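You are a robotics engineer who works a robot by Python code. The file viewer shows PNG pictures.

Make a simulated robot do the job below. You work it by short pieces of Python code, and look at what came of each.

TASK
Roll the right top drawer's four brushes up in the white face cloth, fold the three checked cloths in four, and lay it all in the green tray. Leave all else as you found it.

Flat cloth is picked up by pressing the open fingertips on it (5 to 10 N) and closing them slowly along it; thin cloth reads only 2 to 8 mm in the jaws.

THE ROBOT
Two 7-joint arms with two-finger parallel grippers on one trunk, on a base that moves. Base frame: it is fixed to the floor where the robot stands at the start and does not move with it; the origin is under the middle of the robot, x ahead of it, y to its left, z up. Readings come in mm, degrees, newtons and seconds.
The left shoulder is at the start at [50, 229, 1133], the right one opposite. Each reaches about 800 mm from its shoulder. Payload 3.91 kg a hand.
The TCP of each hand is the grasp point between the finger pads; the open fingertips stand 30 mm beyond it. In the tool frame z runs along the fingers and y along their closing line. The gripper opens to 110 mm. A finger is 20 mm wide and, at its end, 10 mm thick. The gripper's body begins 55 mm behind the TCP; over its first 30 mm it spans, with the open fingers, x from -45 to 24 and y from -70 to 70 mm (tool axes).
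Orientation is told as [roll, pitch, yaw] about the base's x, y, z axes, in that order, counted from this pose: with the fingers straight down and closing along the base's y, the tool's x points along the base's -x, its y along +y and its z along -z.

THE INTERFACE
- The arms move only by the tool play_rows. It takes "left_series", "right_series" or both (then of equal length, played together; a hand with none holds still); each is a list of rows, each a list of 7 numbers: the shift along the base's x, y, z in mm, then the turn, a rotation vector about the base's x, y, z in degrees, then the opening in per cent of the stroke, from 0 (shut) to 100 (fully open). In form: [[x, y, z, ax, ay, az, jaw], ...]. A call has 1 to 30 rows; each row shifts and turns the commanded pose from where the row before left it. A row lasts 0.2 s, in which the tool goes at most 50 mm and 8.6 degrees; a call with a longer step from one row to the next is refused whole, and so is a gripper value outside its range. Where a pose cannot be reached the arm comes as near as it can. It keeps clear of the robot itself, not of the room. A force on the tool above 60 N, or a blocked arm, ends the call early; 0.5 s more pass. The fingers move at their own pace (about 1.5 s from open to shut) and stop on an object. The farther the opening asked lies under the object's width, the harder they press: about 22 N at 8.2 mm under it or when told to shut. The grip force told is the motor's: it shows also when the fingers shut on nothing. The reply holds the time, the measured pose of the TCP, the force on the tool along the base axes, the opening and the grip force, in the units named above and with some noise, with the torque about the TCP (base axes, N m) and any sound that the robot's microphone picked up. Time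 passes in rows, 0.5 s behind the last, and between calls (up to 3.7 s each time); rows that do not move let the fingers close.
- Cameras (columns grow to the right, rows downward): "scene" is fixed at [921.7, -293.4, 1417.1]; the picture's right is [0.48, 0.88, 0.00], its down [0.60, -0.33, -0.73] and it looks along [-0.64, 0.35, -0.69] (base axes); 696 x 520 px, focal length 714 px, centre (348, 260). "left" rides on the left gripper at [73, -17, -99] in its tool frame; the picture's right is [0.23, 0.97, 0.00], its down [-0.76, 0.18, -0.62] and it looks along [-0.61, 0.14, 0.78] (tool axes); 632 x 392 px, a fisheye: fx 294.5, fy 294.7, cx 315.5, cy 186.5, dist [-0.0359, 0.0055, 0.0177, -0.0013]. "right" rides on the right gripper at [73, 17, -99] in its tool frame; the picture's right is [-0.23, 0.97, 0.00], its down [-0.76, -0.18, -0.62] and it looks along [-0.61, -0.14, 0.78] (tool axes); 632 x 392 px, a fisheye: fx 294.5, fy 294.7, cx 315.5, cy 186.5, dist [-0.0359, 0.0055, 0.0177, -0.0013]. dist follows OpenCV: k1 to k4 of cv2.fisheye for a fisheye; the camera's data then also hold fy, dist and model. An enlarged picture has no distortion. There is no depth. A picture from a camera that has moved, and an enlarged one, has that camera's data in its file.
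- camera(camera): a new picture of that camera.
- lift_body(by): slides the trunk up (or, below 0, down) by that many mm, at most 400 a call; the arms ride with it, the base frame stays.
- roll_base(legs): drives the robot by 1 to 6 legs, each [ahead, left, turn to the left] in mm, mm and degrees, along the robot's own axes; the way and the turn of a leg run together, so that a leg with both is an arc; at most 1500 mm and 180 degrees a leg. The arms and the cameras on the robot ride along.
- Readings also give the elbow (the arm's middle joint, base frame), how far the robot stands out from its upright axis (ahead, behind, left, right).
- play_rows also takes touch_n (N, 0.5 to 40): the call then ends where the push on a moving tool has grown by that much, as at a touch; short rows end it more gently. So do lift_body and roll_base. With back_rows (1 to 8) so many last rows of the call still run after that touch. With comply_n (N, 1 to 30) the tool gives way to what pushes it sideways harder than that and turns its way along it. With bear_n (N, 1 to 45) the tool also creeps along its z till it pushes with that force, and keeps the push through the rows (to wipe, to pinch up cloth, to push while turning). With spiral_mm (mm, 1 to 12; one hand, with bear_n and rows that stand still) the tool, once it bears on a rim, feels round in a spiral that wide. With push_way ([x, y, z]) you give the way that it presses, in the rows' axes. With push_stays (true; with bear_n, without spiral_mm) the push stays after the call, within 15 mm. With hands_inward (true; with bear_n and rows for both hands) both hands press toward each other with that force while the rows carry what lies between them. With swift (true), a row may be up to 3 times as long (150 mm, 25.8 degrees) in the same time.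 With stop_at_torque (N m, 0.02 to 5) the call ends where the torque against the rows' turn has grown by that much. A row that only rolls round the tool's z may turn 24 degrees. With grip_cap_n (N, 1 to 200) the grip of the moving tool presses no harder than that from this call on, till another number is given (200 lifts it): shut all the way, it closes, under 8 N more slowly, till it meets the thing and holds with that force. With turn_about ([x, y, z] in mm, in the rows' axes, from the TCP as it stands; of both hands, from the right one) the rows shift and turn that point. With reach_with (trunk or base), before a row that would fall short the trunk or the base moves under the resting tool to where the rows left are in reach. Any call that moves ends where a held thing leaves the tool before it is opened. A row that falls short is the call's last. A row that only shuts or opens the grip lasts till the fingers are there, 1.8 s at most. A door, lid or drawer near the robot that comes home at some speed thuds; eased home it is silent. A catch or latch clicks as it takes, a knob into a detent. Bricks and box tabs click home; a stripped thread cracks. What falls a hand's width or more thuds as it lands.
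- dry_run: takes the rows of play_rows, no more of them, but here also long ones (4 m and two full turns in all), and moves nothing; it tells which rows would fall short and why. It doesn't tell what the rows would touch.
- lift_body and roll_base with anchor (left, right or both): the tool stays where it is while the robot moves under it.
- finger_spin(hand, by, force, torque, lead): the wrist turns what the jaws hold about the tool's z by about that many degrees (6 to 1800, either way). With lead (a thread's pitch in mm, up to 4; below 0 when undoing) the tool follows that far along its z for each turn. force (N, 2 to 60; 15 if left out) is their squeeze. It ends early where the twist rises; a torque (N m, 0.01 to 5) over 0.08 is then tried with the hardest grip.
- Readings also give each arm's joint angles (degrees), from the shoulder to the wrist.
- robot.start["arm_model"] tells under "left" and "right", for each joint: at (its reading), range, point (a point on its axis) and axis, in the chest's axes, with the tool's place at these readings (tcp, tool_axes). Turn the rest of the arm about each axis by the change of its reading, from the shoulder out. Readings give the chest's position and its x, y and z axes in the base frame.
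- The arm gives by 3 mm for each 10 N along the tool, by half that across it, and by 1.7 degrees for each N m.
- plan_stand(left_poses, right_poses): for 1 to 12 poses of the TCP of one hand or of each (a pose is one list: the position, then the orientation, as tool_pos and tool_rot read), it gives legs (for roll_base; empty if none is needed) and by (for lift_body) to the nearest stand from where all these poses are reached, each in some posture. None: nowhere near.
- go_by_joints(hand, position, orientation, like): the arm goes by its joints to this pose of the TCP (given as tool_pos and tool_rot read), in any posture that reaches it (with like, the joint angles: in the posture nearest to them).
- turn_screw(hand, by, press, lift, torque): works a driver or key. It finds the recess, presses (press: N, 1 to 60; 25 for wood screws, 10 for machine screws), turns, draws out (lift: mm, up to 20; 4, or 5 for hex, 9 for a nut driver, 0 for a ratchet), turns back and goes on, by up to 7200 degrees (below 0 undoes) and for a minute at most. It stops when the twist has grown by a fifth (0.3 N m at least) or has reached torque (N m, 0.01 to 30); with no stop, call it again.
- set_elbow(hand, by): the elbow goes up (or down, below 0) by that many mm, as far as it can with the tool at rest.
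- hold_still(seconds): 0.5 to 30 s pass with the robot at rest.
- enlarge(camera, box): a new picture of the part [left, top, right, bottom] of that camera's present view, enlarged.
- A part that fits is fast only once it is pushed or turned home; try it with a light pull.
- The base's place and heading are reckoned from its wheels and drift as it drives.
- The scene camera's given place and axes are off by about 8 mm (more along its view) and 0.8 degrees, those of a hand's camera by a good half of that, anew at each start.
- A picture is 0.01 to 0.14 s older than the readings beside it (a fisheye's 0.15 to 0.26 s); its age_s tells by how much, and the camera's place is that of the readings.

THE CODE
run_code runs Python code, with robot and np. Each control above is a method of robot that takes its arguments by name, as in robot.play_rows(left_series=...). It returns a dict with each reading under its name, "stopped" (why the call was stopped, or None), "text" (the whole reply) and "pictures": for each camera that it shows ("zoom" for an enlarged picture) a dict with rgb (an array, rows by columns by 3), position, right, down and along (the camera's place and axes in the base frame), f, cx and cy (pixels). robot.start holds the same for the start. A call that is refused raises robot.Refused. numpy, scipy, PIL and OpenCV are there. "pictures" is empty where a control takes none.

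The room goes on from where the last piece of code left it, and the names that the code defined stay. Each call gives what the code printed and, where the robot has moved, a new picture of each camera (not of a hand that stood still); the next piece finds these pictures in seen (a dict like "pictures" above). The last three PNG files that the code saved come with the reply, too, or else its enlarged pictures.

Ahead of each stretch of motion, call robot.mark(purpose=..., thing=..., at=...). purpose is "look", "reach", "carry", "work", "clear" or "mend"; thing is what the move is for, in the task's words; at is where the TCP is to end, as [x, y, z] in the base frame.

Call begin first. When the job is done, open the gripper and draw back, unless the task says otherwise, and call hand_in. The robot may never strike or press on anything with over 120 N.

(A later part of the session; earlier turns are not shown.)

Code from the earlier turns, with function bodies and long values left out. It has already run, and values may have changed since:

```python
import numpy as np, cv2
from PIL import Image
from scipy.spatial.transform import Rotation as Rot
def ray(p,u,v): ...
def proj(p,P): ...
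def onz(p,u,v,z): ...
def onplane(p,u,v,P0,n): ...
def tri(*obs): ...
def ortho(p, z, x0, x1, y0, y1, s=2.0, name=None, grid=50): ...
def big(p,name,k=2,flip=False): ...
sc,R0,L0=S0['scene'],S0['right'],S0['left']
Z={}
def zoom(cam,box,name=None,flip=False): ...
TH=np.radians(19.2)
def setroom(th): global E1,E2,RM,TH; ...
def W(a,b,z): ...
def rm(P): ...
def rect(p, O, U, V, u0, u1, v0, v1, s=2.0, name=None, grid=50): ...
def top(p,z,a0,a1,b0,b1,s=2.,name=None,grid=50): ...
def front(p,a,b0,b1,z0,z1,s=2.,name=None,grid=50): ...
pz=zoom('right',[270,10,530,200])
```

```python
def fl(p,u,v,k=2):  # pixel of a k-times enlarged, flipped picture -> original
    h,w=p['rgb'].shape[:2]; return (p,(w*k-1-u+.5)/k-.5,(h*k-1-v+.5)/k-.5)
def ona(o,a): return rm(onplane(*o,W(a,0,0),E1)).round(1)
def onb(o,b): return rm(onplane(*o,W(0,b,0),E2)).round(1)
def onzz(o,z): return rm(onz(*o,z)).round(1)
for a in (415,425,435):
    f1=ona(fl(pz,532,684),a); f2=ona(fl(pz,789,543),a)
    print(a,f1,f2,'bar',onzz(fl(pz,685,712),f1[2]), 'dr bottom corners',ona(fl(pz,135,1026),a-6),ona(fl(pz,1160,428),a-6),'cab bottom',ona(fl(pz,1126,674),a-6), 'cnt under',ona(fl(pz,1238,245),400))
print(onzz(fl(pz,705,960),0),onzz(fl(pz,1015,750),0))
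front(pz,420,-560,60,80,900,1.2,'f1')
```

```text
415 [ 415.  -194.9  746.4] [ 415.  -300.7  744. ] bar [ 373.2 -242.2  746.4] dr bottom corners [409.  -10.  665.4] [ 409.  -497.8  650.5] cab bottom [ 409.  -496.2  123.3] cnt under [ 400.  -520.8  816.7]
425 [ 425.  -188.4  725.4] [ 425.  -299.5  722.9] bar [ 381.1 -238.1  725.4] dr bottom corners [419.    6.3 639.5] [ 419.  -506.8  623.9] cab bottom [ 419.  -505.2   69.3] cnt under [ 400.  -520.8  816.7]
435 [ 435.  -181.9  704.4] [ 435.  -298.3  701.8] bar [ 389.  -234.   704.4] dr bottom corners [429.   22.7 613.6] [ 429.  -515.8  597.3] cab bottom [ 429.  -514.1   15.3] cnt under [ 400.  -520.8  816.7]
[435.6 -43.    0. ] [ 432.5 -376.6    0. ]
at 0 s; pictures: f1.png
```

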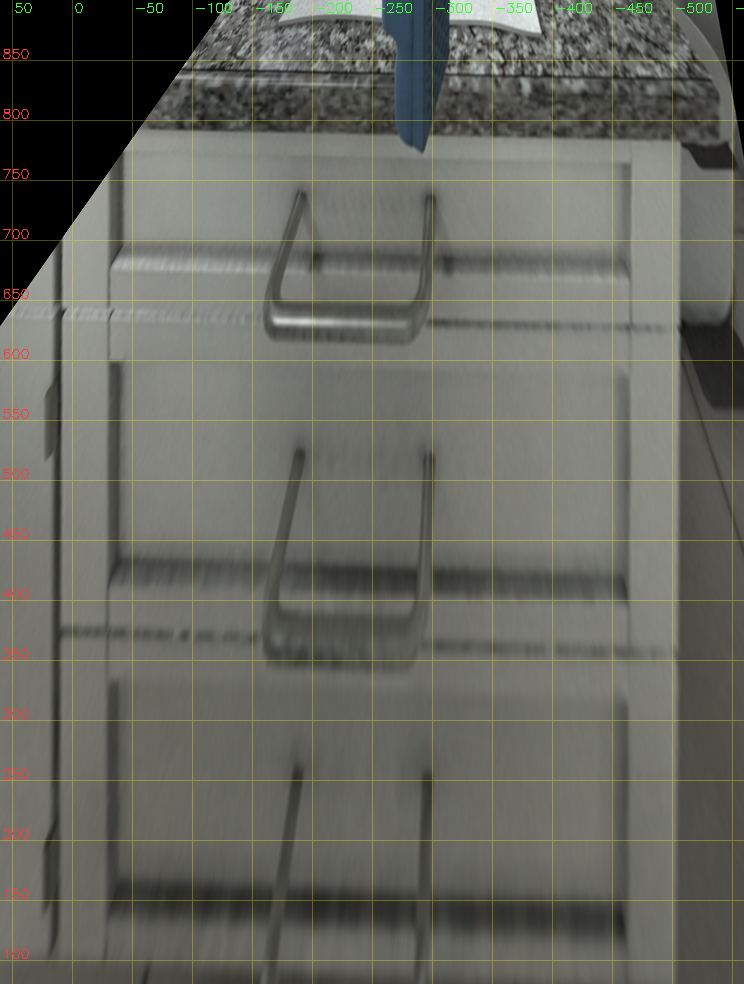

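```python
print('back table legs',onzz((Z['a12'],372,345),0),onzz((Z['a12'],165,183),0),onzz((Z['a12'],90,190),0))
print('wood table',onzz((Z['a11'],507,175),0),onzz((Z['a11'],207,45),0))
for n,(u,v,y) in dict(kneeR=(200,385,-130),thighR=(175,240,-130),pelvis=(235,108,0),belly=(228,160,0),kneeL=(345,265,130)).items():
    print(n,onplane(sc,u,v,(0,y,0),(0,1,0)).round(0))
R_DOWN=np.array([[-1,0,0],[0,1,0],[0,0,-1.]])
def rpy2R(r): return Rot.from_euler('xyz',r,degrees=True).as_matrix()@R_DOWN
def R2rpy(R): return Rot.from_matrix(R@R_DOWN.T).as_euler('xyz',degrees=True)
print(rpy2R(robot.start['right_tool_rot']).round(4)); print(np.array(robot.start['arm_model']['right']['tool_axes']).T)
ST=dict(robot.start)
def Rroom(z,y=None,x=None):
    # tool axes from finger direction z and closing line y (or x), room coords -> base
    z=np.array(z,float); z/=np.linalg.norm(z)
    if y is not None:
        y=np.array(y,float); y-=z*(y@z); y/=np.linalg.norm(y); x=np.cross(y,z)
    else:
        x=np.array(x,float); x-=z*(x@z); x/=np.linalg.norm(x); y=np.cross(z,x)
    return RM@np.stack([x,y,z],1)
def pose(p,R): return [float(v) for v in p]+[float(v) for v in R2rpy(R)]
Rh=Rroom((np.cos(np.radians(25)),0,-np.sin(np.radians(25))),y=(0,0,1))
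print(Rh.round(2))
print(robot.plan_stand(right_poses=[pose(W(377,-245,735),Rh),pose(W(120,-245,735),Rh)])['text'])
```

```text
back table legs [-1034.4   276.2     0. ] [-1446.5   291.2     0. ] [-1494.4   229.      0. ]
wood table [-841.8 1597.2    0. ] [-1451.3  1611.2     0. ]
kneeR [ -47. -130.  171.]
thighR [  35. -130.  652.]
pelvis [ 26.   0. 853.]
belly [-45.   0. 715.]
kneeL [128. 130. 557.]
[[-1.      0.0018  0.0052]
 [ 0.0017  1.     -0.0035]
 [-0.0052 -0.0035 -1.    ]]
[[-1.      0.0017  0.0044]
 [ 0.0017  1.     -0.0026]
 [-0.0044 -0.0026 -1.    ]]
[[-0.33  0.4   0.86]
 [ 0.94  0.14  0.3 ]
 [ 0.    0.91 -0.42]]
legs: [[0.0, 75.0, 0.0]]
by: 0.0
at 0 s; pictures: scene
```

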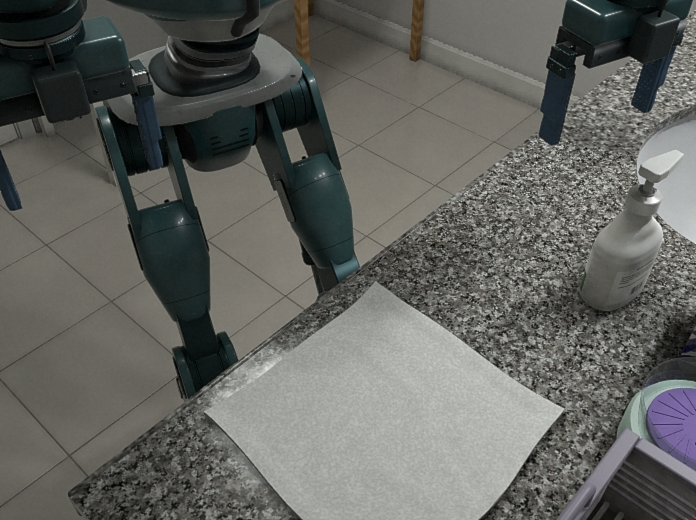

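```python
def sym(p,r,l):
    o1,d1=ray(p,*r); o2,d2=ray(p,*l); m=np.array([1,-1,1.]); o2=o2*m; d2=d2*m
    A=np.zeros((3,3)); b=np.zeros(3)
    for o,d in((o1,d1),(o2,d2)):
        M=np.eye(3)-np.outer(d,d); A+=M; b+=M@o
    return np.linalg.solve(A,b).round(0)
print('thigh cover top',sym(sc,(166,203),(310,157)))
print('thigh cover seam',sym(sc,(168,228),(320,183)))
print('lower seam',sym(sc,(186,302),(332,251)))
print('hip',sym(sc,(135,140),(285,100)))
```

```text
thigh cover top [  10. -127.  711.]
thigh cover seam [  26. -135.  669.]
lower seam [  60. -139.  533.]
hip [ -99. -133.  764.]
at 0 s; pictures: none, as the robot has not moved
```

```python
from scipy.spatial.transform import Slerp
def upd(r,show=True):
    for k,v in r.items():
        if k not in('pictures','text'): ST[k]=v
    if show: status()
    return r
def status():
    s=f"t={ST['t']} stopped={ST['stopped']}"
    for h in('left','right'):
        R=rpy2R(ST[h+'_tool_rot'])
        s+=f"\n {h}: room {rm(ST[h+'_tool_pos']).round(1)} z{rm(R[:,2]).round(2)} y{rm(R[:,1]).round(2)} F{rm(ST[h+'_force']).round(1)} w={ST[h+'_grip_width']} g={ST[h+'_grasp_force']} q={np.round(ST[h+'_joint angles']).astype(int).tolist()} elb={rm(ST[h+'_elbow']).round(0)}"
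    x,y,hd=ST['robot x, y, heading']; s+=f"\n base room {rm([x,y,0])[:2].round(0)} hd {hd-np.degrees(TH):.1f} chest z {ST['chest position'][2]}"
    print(s)
JAW={'left':100.,'right':100.}
def cur(h): return np.array(ST[h+'_tool_pos'],float), rpy2R(ST[h+'_tool_rot'])
def dense(h,wps,start=None,rad=40):
    # wps: list of (room pos or None, R or None, jaw mm or None)
    p,R=start[:2] if start else cur(h); j=start[2] if start else JAW[h]
    P=[p];Rs=[R];J=[j]
    for w in wps:
        P.append(P[-1] if w[0] is None else W(*w[0])); Rs.append(Rs[-1] if w[1] is None else w[1]); J.append(J[-1] if w[2] is None else w[2]/1.1)
    P=np.array(P); n=len(P)-1; t=np.linspace(0,n,n*100+1)
    pos=np.stack([np.interp(t,np.arange(n+1),P[:,k]) for k in range(3)],1)
    for i in range(1,n):   # round the corners
        l0=np.linalg.norm(P[i]-P[i-1]); l1=np.linalg.norm(P[i+1]-P[i])
        if rad<=0 or min(l0,l1)<1: continue
        f0=min(.5,rad/l0); f1=min(.5,rad/l1); A=P[i]+(P[i-1]-P[i])*f0; B=P[i]+(P[i+1]-P[i])*f1
        m=(t>=i-f0)&(t<=i+f1); tt=t[m]; u=np.where(tt<i,.5*(tt-(i-f0))/f0,.5+.5*(tt-i)/f1)[:,None]
        pos[m]=(1-u)**2*A+2*u*(1-u)*P[i]+u**2*B
    rot=Slerp(np.arange(n+1),Rot.from_matrix(Rs))(t); jaw=np.interp(t,np.arange(n+1),J)
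    return pos,rot,jaw
def cost(D,v,w):
    pos,rot,jaw=D
    c=np.maximum(np.linalg.norm(np.diff(pos,axis=0),axis=1)/v,np.degrees((rot[1:]*rot[:-1].inv()).magnitude())/w)
    c=np.maximum(c,np.abs(np.diff(jaw))/16)+1e-9
    return np.r_[0,np.cumsum(c)]
def profile(total,N=None,ease=(1,1)):
    def mk(N):
        s=np.ones(N)
        for i,f in enumerate((.35,.7)):
            if i<N:
                if ease[0]: s[i]=min(s[i],f)
                if ease[1]: s[N-1-i]=min(s[N-1-i],f)
        return s
    if N is None:
        N=1
        while mk(N).sum()<total: N+=1
    s=mk(N); return np.r_[0,np.cumsum(s)]/s.sum()
def torows(D,idx):
    pos,rot,jaw=D; k=np.arange(len(pos))
    p=np.stack([np.interp(idx,k,pos[:,i]) for i in range(3)],1); r=Slerp(k,rot)(np.clip(idx,0,k[-1])); j=np.interp(idx,k,jaw)
    dp=np.diff(p,axis=0); dr=(r[1:]*r[:-1].inv()).as_rotvec(degrees=True)
    return [[*map(float,dp[i].round(2)),*map(float,dr[i].round(3)),float(np.clip(round(j[i+1],1),0,100))] for i in range(len(dp))]
def plan(L=None,R=None,v=42,w=7.8,rad=40,ease=(1,1),sync=False):
    Ds={h:dense(h,x,rad=rad) for h,x in(('left',L),('right',R)) if x}
    Cs={h:cost(D,v,w) for h,D in Ds.items()}
    if sync and len(Cs)==2:
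        c=np.r_[0,np.cumsum(np.maximum(np.diff(Cs['left']),np.diff(Cs['right'])))]; Cs={h:c for h in Cs}
    f=profile(max(c[-1] for c in Cs.values()),ease=ease)
    return {h+'_series':torows(Ds[h],np.interp(f*Cs[h][-1],Cs[h],np.arange(len(Cs[h])))) for h in Ds}
def play(rows,show=True,**kw):
    n=len(next(iter(rows.values()))); k=int(np.ceil(n/30)); m=int(np.ceil(n/k))
    for i in range(0,n,m):
        part={a:b[i:i+m] for a,b in rows.items()}
        r=upd(robot.play_rows(**part,**kw),False)
        for a,b in part.items(): JAW[a[:-7]]=b[-1][6]
        if r['stopped']: break
    if show: status()
    extra=[l for l in r['text'].split('\n') if not any(l.startswith(q) for q in('t:','left_','right_','trunk','robot x','stands','chest'))]
    if extra: print(' |',' | '.join(extra))
    return r
def dry(rows):
    n=len(next(iter(rows.values())))
    if n>30:
        def merge(b):
            k=int(np.ceil(n/30)); o=[]
            for i in range(0,n,k):
                q=np.array(b[i:i+k]); Rr=Rot.identity()
                for x in q: Rr=Rot.from_rotvec(x[3:6],degrees=True)*Rr
                o.append([*map(float,q[:,:3].sum(0)),*map(float,Rr.as_rotvec(degrees=True)),float(q[-1,6])])
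            return o
        rows={a:merge(b) for a,b in rows.items()}
    r=robot.dry_run(**rows); print(n,'rows:',r['text']); return r
def mark(purpose,thing,at): robot.mark(purpose=purpose,thing=thing,at=[float(x) for x in W(*at)])
def leg_to(a,b,hd):
    x,y,h0=ST['robot x, y, heading']; T=W(a,b,0)[:2]-np.array([x,y]); dh=(hd+np.degrees(TH)-h0+180)%360-180
    ang=np.radians(h0+dh/2); k=1 if abs(dh)<1e-3 else np.radians(dh/2)/np.sin(np.radians(dh/2))
    return [float(k*(T[0]*np.cos(ang)+T[1]*np.sin(ang))),float(k*(-T[0]*np.sin(ang)+T[1]*np.cos(ang))),float(dh)]
lg=leg_to(-130,0,0); print(lg)
mark('reach','right top drawer',(255,-252,1065))
r=upd(robot.roll_base(legs=[lg])); print(r['text'])
```

```text
[-129.58493406568576, -23.509868367085264, 19.5]
t=1.7 stopped=None
 left: room [ 379.1  222.2 1048.9] z[ 0. -0. -1.] y[-0.01  1.   -0.  ] F[-0.2  0.1  0. ] w=110.0 g=0.0 q=[110, 41, -100, 87, -76, 94, -135] elb=[ 152.  419. 1212.]
 right: room [ 257.5 -251.9 1065.1] z[ 0.01 -0.   -1.  ] y[-0.  1. -0.] F[-0.4  0.1 -0.3] w=110.0 g=0.1 q=[-24, 137, 30, 116, -52, 71, -138] elb=[  34. -433. 1340.]
 base room [-131.    2.] hd 0.4 chest z 1132.6
t: 1.7
left_tool_pos: [284.9, 334.5, 1048.9]
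left_tool_rot: [-0.2, -0.2, 19.8]
left_force: [-0.2, 0.0, 0.0]
left_torque: [0.0, -0.03, 0.0]
left_grip_width: 110.0
left_grasp_force: 0.0
left_joint angles: [109.7, 41.4, -99.8, 87.1, -75.5, 93.8, -134.8]
left_elbow: [6.0, 446.1, 1211.8]
right_tool_pos: [326.0, -153.2, 1065.1]
right_tool_rot: [-0.2, -0.3, 19.4]
right_force: [-0.4, 0.0, -0.3]
right_torque: [0.0, -0.04, 0.0]
right_grip_width: 110.0
right_grasp_force: 0.1
right_joint angles: [-23.5, 137.1, 30.3, 116.2, -51.8, 71.0, -137.9]
right_elbow: [174.1, -398.0, 1339.9]
trunk travel left (down, up): [-353.0, 150.0]
robot x, y, heading: [-124.1, -41.4, 19.6]
stands out: [560.0, 300.0, 480.0, 510.0]
chest position: [-120.8, -43.5, 1132.6]
chest axes: [[0.9428, 0.3333, 0.0002], [-0.3333, 0.9428, 0.0], [-0.0002, 0.0, 1.0]]
at 2 s; pictures: scene, right, left
```

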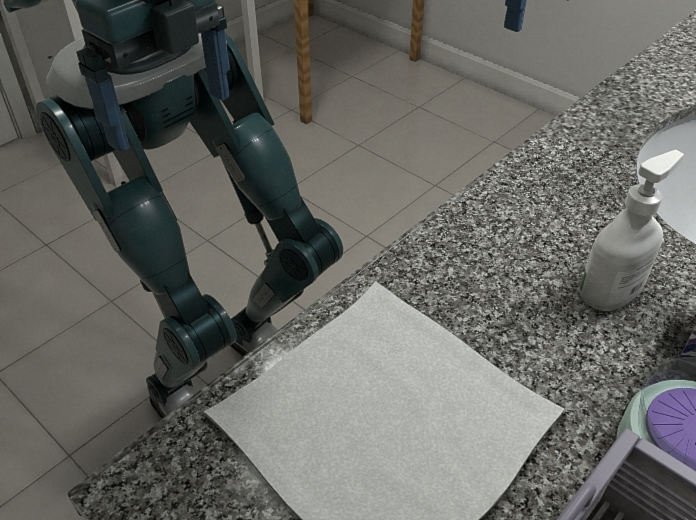

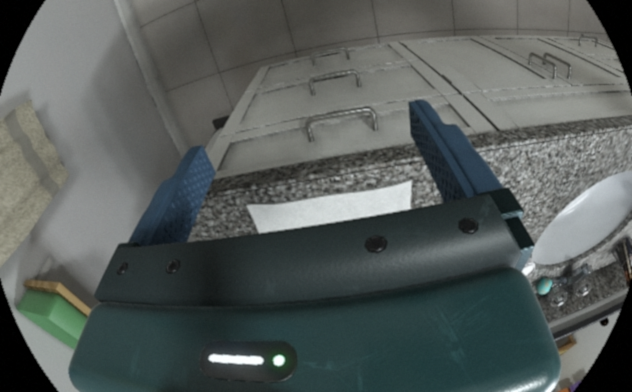

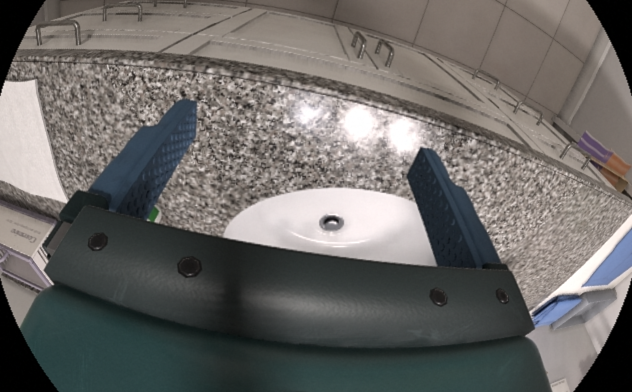

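```python
S1=dict(seen)
p=zoom('right',[290,85,400,160],'h1',True)
p=zoom('left',[20,0,110,70],'h2',True)
p=zoom('right',[0,220,120,360],'tr1',True)
```

```text
at 2 s; pictures: h1.png, h2.png, tr1.png
```

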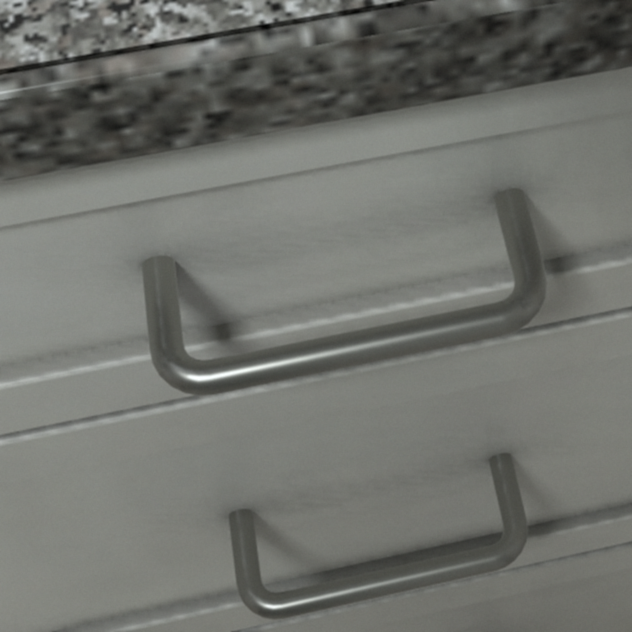

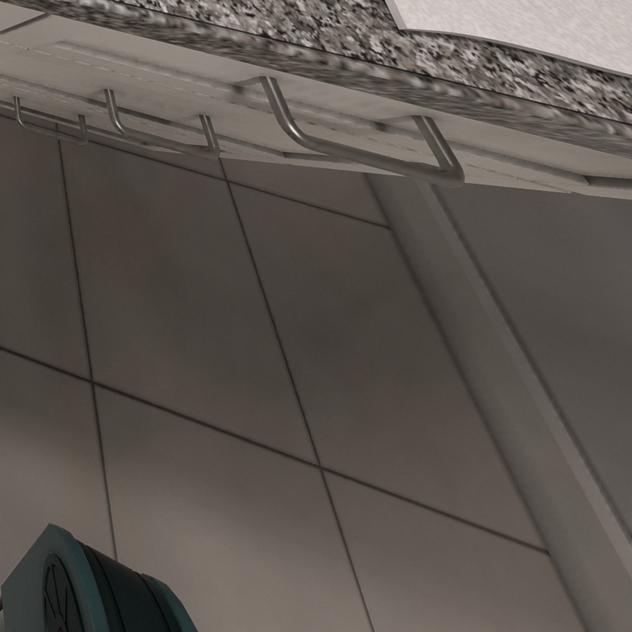

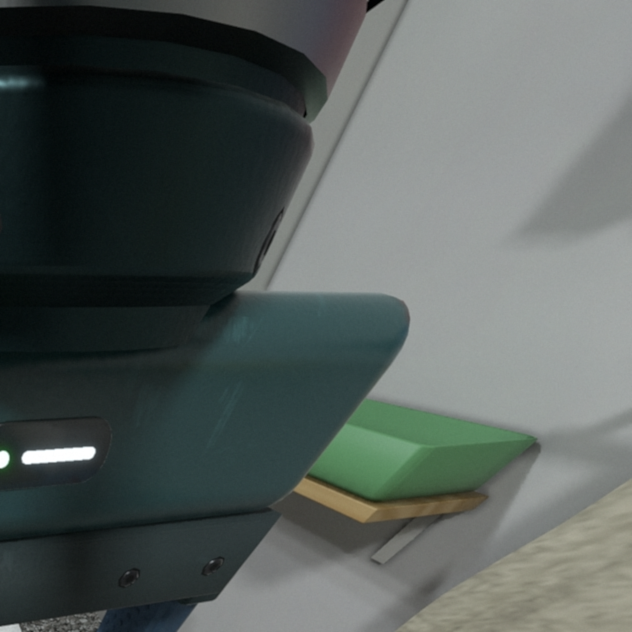

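```python
def f1(n,u,v): return fl(Z[n],u,v,1)
def trr(*o):
    X,e=tri(*o); return rm(X).round(1),e
print('foot L',trr(f1('h1',158,262),f1('h2',268,78),fl(pz,532,684)))
print('foot R',trr(f1('h1',510,194),f1('h2',422,117),fl(pz,789,543)))
print('corner L',trr(f1('h1',177,369),f1('h2',293,135),fl(pz,558,763)))
print('corner R',trr(f1('h1',524,308),f1('h2',453,174),fl(pz,812,622)))
print('bar',onzz(f1('h1',350,350),735),onzz(f1('h2',370,160),735))
Rh=Rroom((np.cos(np.radians(30)),0,-np.sin(np.radians(30))),y=(0,0,1))
Rmid=Rroom((np.cos(np.radians(35)),-0.15,-np.sin(np.radians(35))),y=(0,0,1))
rows=plan(R=[((285,-255,930),Rh,70),((315,-245,772),Rh,45),((370,-245,740),Rh,45),((100,-245,740),Rh,45)])
r=dry(rows)
```

```text
foot L (array([ 422.5, -189.5,  733.3]), [2.5, 1.1, 1.7])
foot R (array([ 421.7, -298.6,  734. ]), [2.5, 0.3, 2.2])
corner L (array([ 386.4, -191.3,  733.5]), [2.9, 3.0, 1.3])
corner R (array([ 384.6, -294.1,  735. ]), [2.1, 1.6, 2.4])
bar [ 383.4 -239.9  735. ] [ 380.3 -238.9  735. ]
27 rows: right hand would fall short: row 13, 14, 15, 16, 17, 18, 19, 20, 21, 22, 23, 24, 25, 26, 27 (row 13: joint 4 at its end (1 is at the shoulder); short by 10.0 mm and 8.0 degrees; another posture of the arm reaches the last pose; with reach_with the robot looks for a place from which the rows are in reach)
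at 2 s; pictures: scene
```

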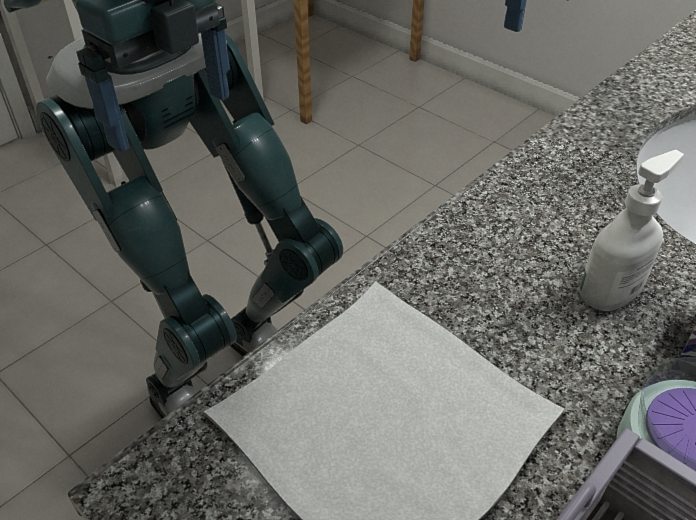

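```python
from scipy.optimize import least_squares
AM=robot.start['arm_model']
def chest(base=None):
    if base is None: return np.array(ST['chest position'],float), np.array(ST['chest axes'],float).T
    a,b,hd,z=base; return W(a,b,z), Rot.from_euler('z',hd+np.degrees(TH),degrees=True).as_matrix()
def _rod(ax,t):
    K=np.array([[0,-ax[2],ax[1]],[ax[2],0,-ax[0]],[-ax[1],ax[0],0]]); return np.eye(3)+np.sin(t)*K+(1-np.cos(t))*K@K
_AX={h:[np.array(a)/np.linalg.norm(a) for a in AM[h]['axis']] for h in AM}
def fk(h,q,base=None,jac=False):
    m=AM[h]; c,C=chest(base); R=C.copy(); t=c.copy(); pts=[]; axs=[]
    for i in range(7):
        p=np.array(m['point'][i]); pts.append(R@p+t); axs.append(R@_AX[h][i])
        Ri=_rod(_AX[h][i],np.radians(q[i]-m['at'][i])); t=t+R@(p-Ri@p); R=R@Ri
    P=R@np.array(m['tcp'])+t; Rt=R@np.array(m['tool_axes']).T
    if jac:
        J=np.array([np.r_[np.cross(a,P-p),a*200] for a,p in zip(axs,pts)]).T
        return P,Rt,np.array(pts),J
    return P,Rt,np.array(pts)
def ik(h,P,R,q0,base=None,it=80,mid=0.0):
    rg=np.array(AM[h]['range']); q=np.array(q0,float)
    for k in range(it):
        p,r,_,J=fk(h,q,base,True); e=np.r_[P-p,Rot.from_matrix(R@r.T).as_rotvec()*200]
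        if np.linalg.norm(e)<.2 and (mid==0 or k>20): break
        Jp=J.T@np.linalg.inv(J@J.T+100*np.eye(6)); dq=np.degrees(Jp@e)
        if mid:
            u=(q-rg.mean(1))/(np.diff(rg,axis=1)[:,0]/2); dq+=(np.eye(7)-Jp@J)@(-mid*u**5*10)
        dq*=min(1,15/np.abs(dq).max()); q=np.clip(q+dq,rg[:,0]+1,rg[:,1]-1)
    return q,np.linalg.norm(e)
def sols(h,P,R,base=None,n=30,mid=1.0):
    rg=np.array(AM[h]['range']); rs=np.random.RandomState(0); out=[]
    for i in range(n):
        q,e=ik(h,P,R,rs.uniform(rg[:,0],rg[:,1]),base,mid=mid)
        if e<2 and all(np.abs(q-o).max()>15 for o in out): out.append(q)
    return out
def marg(h,q):
    rg=np.array(AM[h]['range']); return np.minimum(q-rg[:,0],rg[:,1]-q).min()
def showsols(h,P,R,base=None,**k):
    S=sols(h,W(*P),R,base,**k)
    for q in S: print(q.round(0),'marg',round(marg(h,q)),'elbow',rm(fk(h,q,base)[2][3]).round(0))
    return S
print(rm(fk('right',ST['right_joint angles'])[0]))
for P in((315,-245,772),(375,-245,740),(100,-245,740)):
    print(P); showsols('right',P,Rh)
print('down poses')
for P,y in(((250,-250,690),(0,1,0)),((250,-250,690),(1,0,0)),((460,-270,900),(1,0,0))):
    print(P,y); showsols('right',P,Rroom((0,0,-1),y=y))
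```

```text
[ 257.83865684 -251.96827718 1065.2930913 ]
(315, -245, 772)
[-10.  36. -24. 118. -16. -45. 143.] marg 26 elbow [-102. -407.  879.]
[  60.   58. -113.  118.  158.   64.   23.] marg 6 elbow [  76. -483. 1036.]
[-15. -15.  13. 118.  13. -43.  62.] marg 8 elbow [-134. -152.  837.]
[  55.   59. -107.  118.  -22.  -63. -160.] marg 12 elbow [  65. -485. 1026.]
[  38.   60.  -87.  118.  -23.  -59. -169.] marg 3 elbow [  31. -488.  997.]
[-17.  -2.   4. 118.   5. -41.  84.] marg 21 elbow [-147. -223.  830.]
[  72.   54. -128.  118.  -21.  -67. -149.] marg 19 elbow [ 106. -470. 1061.]
[ -8.  40. -27. 118. 163.  46. -32.] marg 1 elbow [ -93. -421.  888.]
[  6.  53. -48. 118. 158.  52. -11.] marg 6 elbow [ -41. -467.  935.]
[ 21.  58. -67. 118. 157.  56.   1.] marg 7 elbow [  -3. -483.  968.]
(375, -245, 740)
[  1.  32. -27. 102. -14. -40. 141.] marg 31 elbow [ -53. -386.  865.]
[  58.   51. -109.  102.  160.   55.   24.] marg 4 elbow [ 100. -457. 1017.]
[ -3. -15.  16. 102.  12. -39.  60.] marg 8 elbow [ -76. -154.  831.]
[  59.   51. -110.  102.  -20.  -55. -155.] marg 17 elbow [ 101. -457. 1018.]
[  47.   52.  -94.  102.  -20.  -53. -164.] marg 8 elbow [  74. -462.  992.]
[ -6.  -1.   4. 102.   5. -36.  83.] marg 22 elbow [ -89. -225.  822.]
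[  71.   46. -127.  102.  -18.  -58. -145.] marg 20 elbow [ 134. -442. 1049.]
[  6.  38. -37. 102. 163.  42. -27.] marg 1 elbow [ -34. -413.  886.]
[ 23.  49. -63. 102. 160.  47.  -4.] marg 4 elbow [  18. -452.  937.]
[ -6.   8.  -4. 102.  -1. -36.  99.] marg 31 elbow [ -89. -270.  825.]
(100, -245, 740)
[147. 121. 131. 129. 115.  61.  14.] marg 15 elbow [-158. -490.  982.]
[  24.   64. -115.  129.  123.   85.   28.] marg 15 elbow [ -20. -500.  989.]
[  -2.   66.  -85.  129.  -61.  -75. -158.] marg 14 elbow [ -79. -504.  986.]
[ -18.   64.  -67.  129.  -63.  -68. -162.] marg 10 elbow [-117. -500.  985.]
[-60.   0.   3. 129.  14.  -9.  78.] marg 6 elbow [-337. -234.  962.]
[ -60.   -6.    6.  129. -137.   12. -134.] marg 6 elbow [-334. -201.  960.]
[ 159.  117.  117.  129.  -63.  -67. -162.] marg 10 elbow [-124. -499.  984.]
[  32.   62. -123.  129.  -55.  -88. -150.] marg 15 elbow [  -0. -495.  989.]
[-60.  12.  -3. 129. 135.  13. -37.] marg 6 elbow [-331. -295.  965.]
[-58. -17.  12. 129.  61. -21.  22.] marg 6 elbow [-320. -146.  958.]
[161. 116. 114. 129. 117.  68.  18.] marg 9 elbow [-118. -500.  985.]
[-60.  17.  -6. 129. -55. -17. 156.] marg 6 elbow [-324. -319.  967.]
[ -60.   -2.    4.  129. -152.   10. -118.] marg 6 elbow [-336. -221.  961.]
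[-60.   4.   1. 129. -10.  -9. 105.] marg 6 elbow [-336. -255.  963.]
[ -8.  65. -78. 129. 118.  72.  21.] marg 15 elbow [ -93. -503.  986.]
down poses
(250, -250, 690) (0, 1, 0)
[  70.   51. -113.  102. -114.   57. -118.] marg 34 elbow [ 118. -458. 1052.]
[   6.  -17.   19.  102.  -18. -102.  -22.] marg 6 elbow [ -29. -145.  838.]
[  32.   50.  -64.  102. -128.   77. -132.] marg 36 elbow [  45. -456.  958.]
[ 33.  50. -65. 102.  52. -77.  49.] marg 38 elbow [  47. -457.  960.]
[   2.    6.   -1.  102.    6. -104.    3.] marg 11 elbow [ -45. -262.  825.]
[  74.   50. -119.  102.   67.  -54.   63.] marg 28 elbow [ 127. -454. 1064.]
(250, -250, 690) (1, 0, 0)
[  17.   42.  -41.  102. -138.   87.  -51.] marg 26 elbow [   9. -427.  908.]
[  75.   49. -120.  102. -112.   53.  -26.] marg 27 elbow [ 130. -452. 1067.]
[   2.    3.    1.  102.    3. -104.   90.] marg 11 elbow [ -45. -249.  824.]
[   6.  -17.   19.  102.  -19. -102.   68.] marg 6 elbow [ -28. -144.  838.]
[ 14.  39. -36. 102.  39. -90. 125.] marg 25 elbow [  -2. -414.  894.]
[   8.  -22.   24.  102.  156.  100. -117.] marg 1 elbow [ -20. -121.  847.]
[ 36.  51. -69. 102.  54. -75. 140.] marg 32 elbow [  53. -459.  968.]
(460, -270, 900) (1, 0, 0)
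[  71.   32.  -60.   63. -113.   99.  -65.] marg 16 elbow [ 183. -380. 1052.]
[ 101.   32. -122.   63.  -69.   72.  -64.] marg 25 elbow [ 193. -377. 1177.]
[  69.  -22.   57.   63.  -61. -102.   58.] marg 1 elbow [ 200. -128. 1038.]
[  65.   28.  -47.   63.   55. -105.  112.] marg 10 elbow [ 182. -364. 1025.]
[  61.  -15.   36.   63.  139.  110. -115.] marg 5 elbow [ 195. -161.  999.]
[ 73.  33. -66.  63.  71. -96. 116.] marg 19 elbow [ 183. -384. 1063.]
at 2 s; pictures: none, as the robot has not moved
```

```python
def simj(h,q1,base=None,n=9):
    q0=np.array(ST[h+'_joint angles'])
    for f in np.linspace(0,1,n):
        p,R,pts=fk(h,q0+(q1-q0)*f,base); print('  ',rm(p).round(0),'z',rm(R[:,2]).round(2),'x',rm(R[:,0]).round(2),'elb',rm(pts[3]).round(0))
for P,RR,q0 in(((290,-245,800),Rh,[55,59,-107,118,-22,-63,-160]),((290,-245,800),Rh,[10,50,-45,118,-20,-50,160]),((290,-245,800),Rroom(rm(Rh[:,2]),y=(0,0,-1)),[40,59,-87,118,-22,-63,10]),((290,-245,800),Rh,[60,58,-113,118,158,64,23])):
    q,e=ik('right',W(*P),RR,q0); print(q.round(0),e); simj('right',q)
```

```text
[  56.   63. -107.  126.  -22.  -66. -162.] 0.003015392874505841
   [ 258. -252. 1065.] z [ 0.01 -0.   -1.  ] x [-1.   -0.   -0.01] elb [  33. -433. 1340.]
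   [ 278. -285. 1050.] z [ 0.19  0.27 -0.94] x [-0.96  0.23 -0.12] elb [ -12. -472. 1316.]
   [ 298. -314. 1033.] z [ 0.42  0.45 -0.79] x [-0.86  0.48 -0.18] elb [ -47. -503. 1278.]
   [ 316. -336. 1009.] z [ 0.63  0.5  -0.59] x [-0.7   0.7  -0.15] elb [ -68. -525. 1230.]
   [ 330. -346.  974.] z [ 0.79  0.44 -0.43] x [-0.51  0.86 -0.05] elb [ -73. -537. 1178.]
   [ 336. -337.  928.] z [ 0.88  0.33 -0.35] x [-0.33  0.94  0.07] elb [ -61. -540. 1127.]
   [ 332. -310.  879.] z [ 0.91  0.21 -0.36] x [-0.17  0.98  0.14] elb [ -34. -534. 1084.]
   [ 317. -274.  834.] z [ 0.9   0.1  -0.43] x [-0.06  0.99  0.13] elb [   5. -519. 1054.]
   [ 290. -245.  800.] z [ 0.87 -0.   -0.5 ] x [0. 1. 0.] elb [  50. -498. 1039.]
[  1.  55. -43. 126. -20. -56. 166.] 0.07541073930033335
   [ 258. -252. 1065.] z [ 0.01 -0.   -1.  ] x [-1.   -0.   -0.01] elb [  33. -433. 1340.]
   [ 276. -256. 1044.] z [ 0.13  0.32 -0.94] x [-0.66  0.73  0.15] elb [   8. -473. 1306.]
   [ 298. -263. 1029.] z [ 0.32  0.54 -0.78] x [0.09 0.8  0.59] elb [ -15. -505. 1263.]
   [ 320. -275. 1014.] z [ 0.53  0.63 -0.57] x [0.67 0.11 0.74] elb [ -34. -527. 1213.]
   [ 336. -292.  990.] z [ 0.71  0.59 -0.38] x [ 0.69 -0.68  0.24] elb [ -50. -538. 1159.]
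   [ 344. -305.  955.] z [ 0.86  0.44 -0.27] x [ 0.24 -0.8  -0.55] elb [ -61. -539. 1102.]
   [ 339. -306.  906.] z [ 0.93  0.26 -0.26] x [-0.23 -0.15 -0.96] elb [ -66. -528. 1046.]
   [ 322. -287.  851.] z [ 0.93  0.1  -0.35] x [-0.32  0.66 -0.68] elb [ -65. -507.  993.]
   [ 290. -245.  800.] z [ 0.87 -0.   -0.5 ] x [-0.  1. -0.] elb [ -60. -477.  944.]
[ 39.  64. -88. 126. -22. -63.  10.] 0.012227904603894777
   [ 258. -252. 1065.] z [ 0.01 -0.   -1.  ] x [-1.   -0.   -0.01] elb [  33. -433. 1340.]
   [ 278. -276. 1048.] z [ 0.17  0.28 -0.95] x [-0.84  0.54  0.01] elb [  -5. -471. 1315.]
   [ 299. -299. 1032.] z [ 0.39  0.47 -0.8 ] x [-0.46  0.84  0.27] elb [ -36. -501. 1278.]
   [ 319. -320. 1011.] z [ 0.6   0.53 -0.6 ] x [-0.03  0.77  0.64] elb [ -56. -523. 1233.]
   [ 333. -334.  980.] z [ 0.77  0.47 -0.43] x [0.29 0.34 0.89] elb [ -65. -537. 1182.]
   [ 339. -334.  938.] z [ 0.87  0.35 -0.34] x [ 0.43 -0.21  0.88] elb [ -60. -540. 1131.]
   [ 335. -317.  889.] z [ 0.92  0.21 -0.34] x [ 0.39 -0.68  0.63] elb [ -44. -535. 1084.]
   [ 318. -284.  840.] z [ 0.91  0.09 -0.41] x [ 0.22 -0.93  0.28] elb [ -16. -521. 1044.]
   [ 290. -245.  800.] z [ 0.87 -0.   -0.5 ] x [-0. -1. -0.] elb [  20. -500. 1014.]
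[  61.   62. -114.  126.  159.   67.   20.] 0.0031713861870544344
   [ 258. -252. 1065.] z [ 0.01 -0.   -1.  ] x [-1.   -0.   -0.01] elb [  33. -433. 1340.]
   [ 202. -252. 1066.] z [-0.21  0.46 -0.86] x [-0.69  0.55  0.46] elb [ -14. -472. 1317.]
   [ 185. -237. 1099.] z [-0.17  0.88 -0.44] x [-0.    0.44  0.9 ] elb [ -50. -504. 1277.]
   [ 203. -247. 1144.] z [0.04 0.99 0.13] x [ 0.61 -0.13  0.78] elb [ -71. -526. 1228.]
   [ 243. -289. 1160.] z [0.34 0.75 0.57] x [ 0.88 -0.47  0.09] elb [ -74. -538. 1174.]
   [ 292. -332. 1119.] z [0.65 0.34 0.68] x [ 0.75 -0.18 -0.63] elb [ -59. -540. 1124.]
   [ 331. -338. 1026.] z [0.9  0.03 0.43] x [ 0.37  0.44 -0.82] elb [ -29. -533. 1083.]
   [ 336. -298.  909.] z [ 1.   -0.05 -0.02] x [ 0.03  0.89 -0.46] elb [  13. -518. 1057.]
   [ 290. -245.  800.] z [ 0.87 -0.   -0.5 ] x [0. 1. 0.] elb [  60. -495. 1048.]
at 2 s; pictures: none, as the robot has not moved
```

```python
Rh=Rroom((np.cos(np.radians(30)),0,-np.sin(np.radians(30))),y=(0,0,-1))
Pp=(285,-244,790)
q,e=ik('right',W(*Pp),Rh,[45,64,-95,126,-22,-63,10]); print(q.round(0),e)
def goj(h,P,R,like):
    r=upd(robot.go_by_joints(hand=h,position=[float(x) for x in W(*P)],orientation=[float(x) for x in R2rpy(R)],like=[float(x) for x in like])); return r
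mark('reach','right top drawer handle',(376,-244,738))
r=goj('right',Pp,Rh,q)
```

```text
[ 43.  63. -95. 125. -24. -65.  13.] 0.00156961957849365
t=5.7 stopped=None
 left: room [ 378.6  222.4 1048.8] z[ 0. -0. -1.] y[-0.01  1.   -0.  ] F[-0.   0.2  0.1] w=110.0 g=0.0 q=[110, 41, -100, 87, -76, 94, -135] elb=[ 151.  420. 1212.]
 right: room [ 284.9 -244.   789.8] z[ 0.87  0.   -0.5 ] y[-0.5  -0.   -0.87] F[ 0.9 -0.3 -0.5] w=110.0 g=0.0 q=[40, 64, -91, 125, -24, -64, 12] elb=[  23. -498. 1013.]
 base room [-131.    2.] hd 0.4 chest z 1132.7
at 6 s; pictures: scene, right
```

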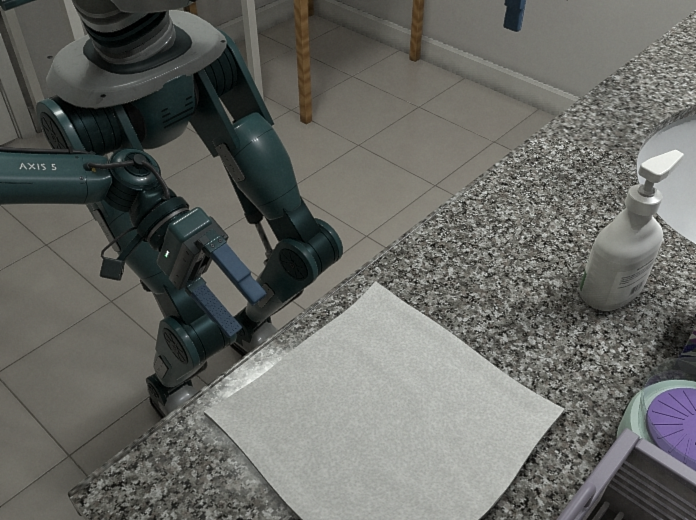

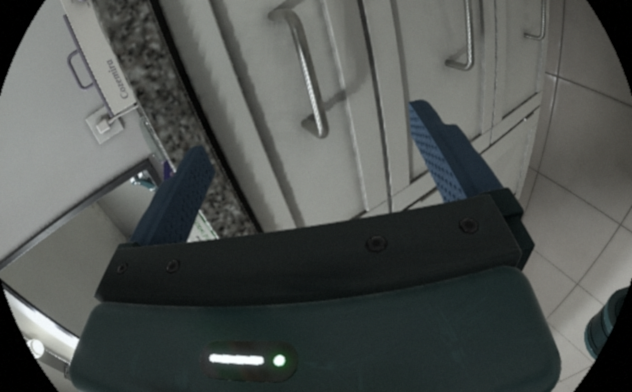

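```python
S2=dict(seen); pr=seen['right']
print('foot L',trr(f1('h1',158,262),f1('h2',268,78),(pr,306,123)))
print('foot R',trr(f1('h1',510,194),f1('h2',422,117),(pr,273,16)))
for P in((383,-244,734),(383,-195,734),(383,-292,734),(422,-189.5,733.3),(422,-298.6,734)): print(P,proj(pr,W(*P)).round(0))
print('bar',ona((pr,309,72),383))
G=np.array([383,-244,734.])-8*rm(Rh[:,2])
rows=plan(R=[(G-45*rm(Rh[:,2]),Rh,45),(G,Rh,45),(G-[300,0,0],Rh,45)],rad=0)
r=dry(rows)
```

```text
foot L (array([ 425.7, -192.8,  730.2]), [4.9, 3.2, 5.4])
foot R (array([ 423.2, -300.6,  733.5]), [3.4, 1.6, 3.7])
(383, -244, 734) [315.  89.]
(383, -195, 734) [328. 143.]
(383, -292, 734) [299.  29.]
(422, -189.5, 733.3) [308. 133.]
(422, -298.6, 734) [276.  22.]
bar [ 383.  -258.2  735. ]
14 rows: every row is in reach
at 6 s; pictures: scene
```

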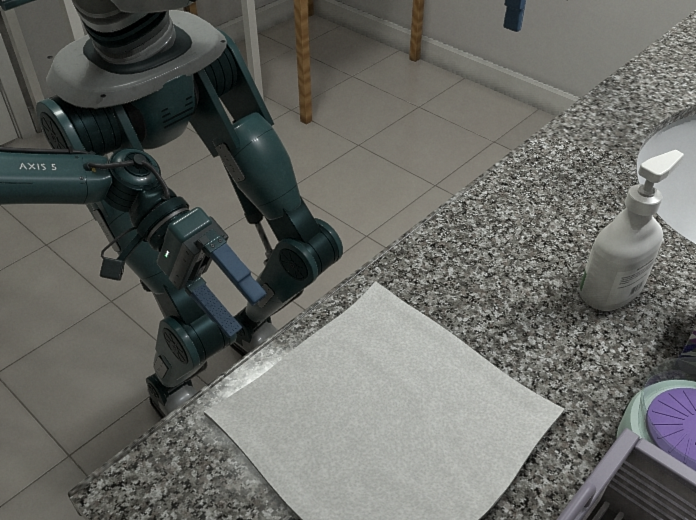

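```python
zh=rm(Rh[:,2]); G=np.array([384,-245,734.5])-10*zh
mark('reach','right top drawer handle',G)
rows=plan(R=[(G-40*zh,Rh,38),(G,Rh,38)],rad=10,v=25)
r=play(rows)
def grip(h,mm,show=True,**kw):
    if h=='both': rows={'left_series':[[0,0,0,0,0,0,mm/1.1]],'right_series':[[0,0,0,0,0,0,mm/1.1]]}
    else: rows={h+'_series':[[0,0,0,0,0,0,mm/1.1]]}
    return play(rows,show,**kw)
if not r['stopped'] and np.linalg.norm(ST['right_force'])<6: r=grip('right',0)
```

```text
t=7.8 stopped=None
 left: room [ 378.6  222.4 1048.8] z[ 0. -0. -1.] y[-0.01  1.   -0.  ] F[0.  0.1 0.1] w=110.0 g=0.1 q=[110, 41, -100, 87, -76, 94, -135] elb=[ 151.  420. 1212.]
 right: room [ 375.2 -244.8  739.8] z[ 0.86 -0.   -0.5 ] y[-0.5  -0.   -0.86] F[ 0.6 -0.1 -0.5] w=37.6 g=0.1 q=[44, 52, -89, 102, -20, -52, 12] elb=[  67. -463.  984.]
 base room [-131.    2.] hd 0.4 chest z 1132.9
 | right joints allow a turn about the tool's z of: [270.0, -220.0]
t=8.5 stopped=None
 left: room [ 378.8  222.3 1048.7] z[ 0. -0. -1.] y[-0.01  1.   -0.  ] F[-0.1  0.1  0.2] w=110.0 g=0.0 q=[110, 41, -100, 87, -76, 94, -135] elb=[ 151.  420. 1212.]
 right: room [ 373.7 -244.9  737.2] z[ 0.86 -0.   -0.51] y[-0.51 -0.01 -0.86] F[-1.9 -0.3 -0.4] w=9.9 g=22.2 q=[44, 52, -90, 102, -20, -52, 12] elb=[  65. -462.  984.]
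 base room [-131.    2.] hd 0.4 chest z 1132.8
 | right joints allow a turn about the tool's z of: [270.0, -220.0]
at 9 s; pictures: scene, right
```

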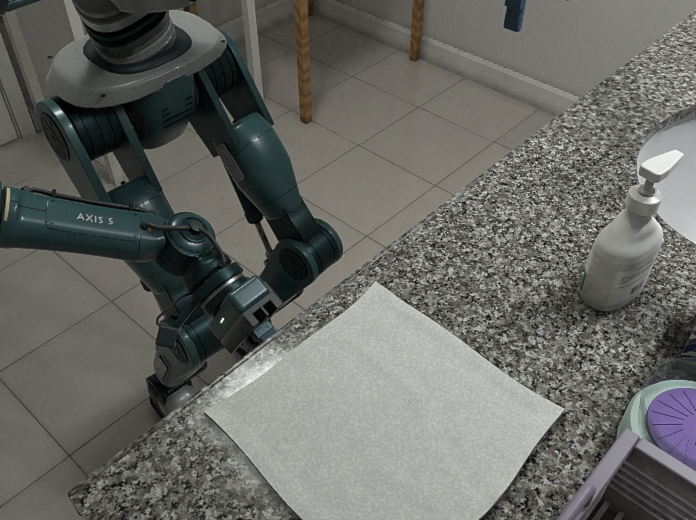

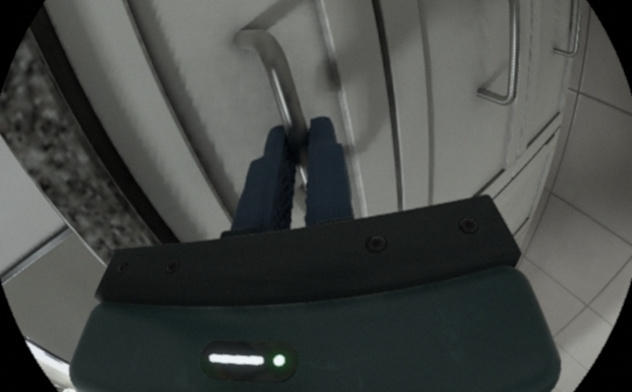

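```python
p0=rm(cur('right')[0]); HANDLE0=p0.copy(); RH0=cur('right')[1]
mark('work','right top drawer',p0-[280,0,0])
rows=plan(R=[(p0-[280,0,0],None,0)],v=22)
r=play(rows,comply_n=8)
p=zoom('left',[0,0,200,140],'d1',True)
```

```text
t=11.9 stopped=None
 left: room [ 379.   222.4 1048.5] z[ 0. -0. -1.] y[-0.01  1.   -0.  ] F[0.1 0.2 0.1] w=110.0 g=0.1 q=[110, 41, -100, 87, -76, 94, -135] elb=[ 151.  420. 1212.]
 right: room [  96.6 -241.3  737.7] z[ 0.86 -0.   -0.5 ] y[-0.5  -0.   -0.86] F[ 2.8  6.8 -5.6] w=10.0 g=21.9 q=[10, 64, -100, 129, -59, -80, 24] elb=[ -52. -502.  983.]
 base room [-131.    2.] hd 0.4 chest z 1132.9
 | right joints allow a turn about the tool's z of: [90.0, -190.0]
at 12 s; pictures: scene, right, d1.png
```

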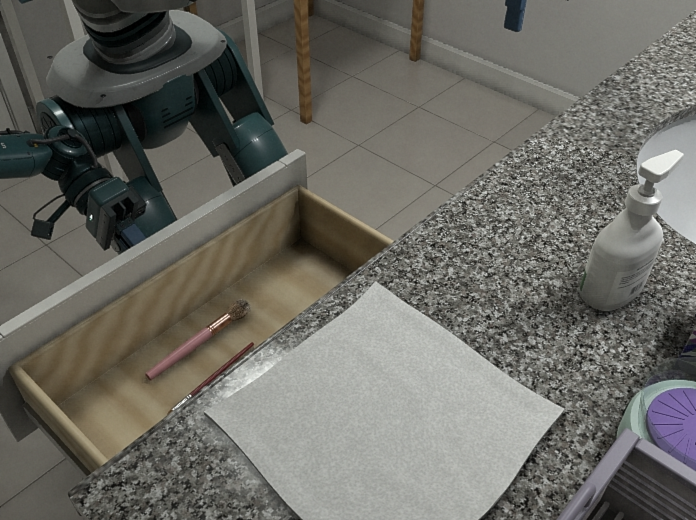

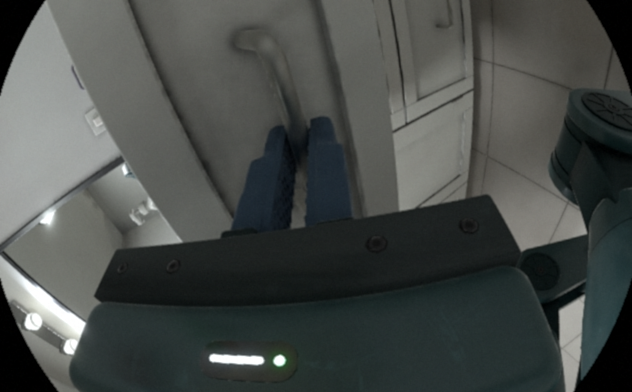

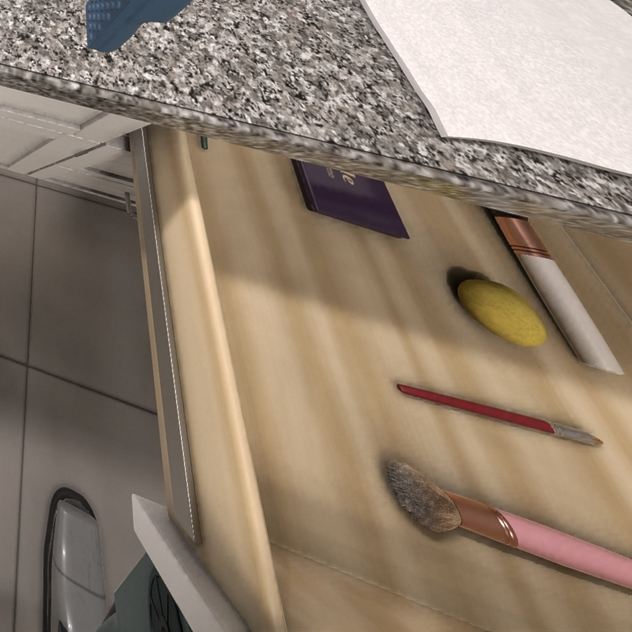

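```python
p=zoom('scene',[120,270,300,430],'d2')
pl=robot.camera(camera='left')['pictures']['left']
print(trr(f1('d1',398,386),(seen['scene'],252,344)))
print(trr(f1('d1',508,530),(seen['scene'],211,329)))
top(Z['d1'],660,100,520,-550,50,2,'t1')
top(pl,660,100,520,-550,50,2,'t2')
```

```text
(array([ 273.3, -214.4,  689.2]), [3.8, 3.8])
(array([ 219.6, -240.2,  701.1]), [1.4, 1.4])
at 12 s; pictures: d2.png, t1.png, t2.png
```

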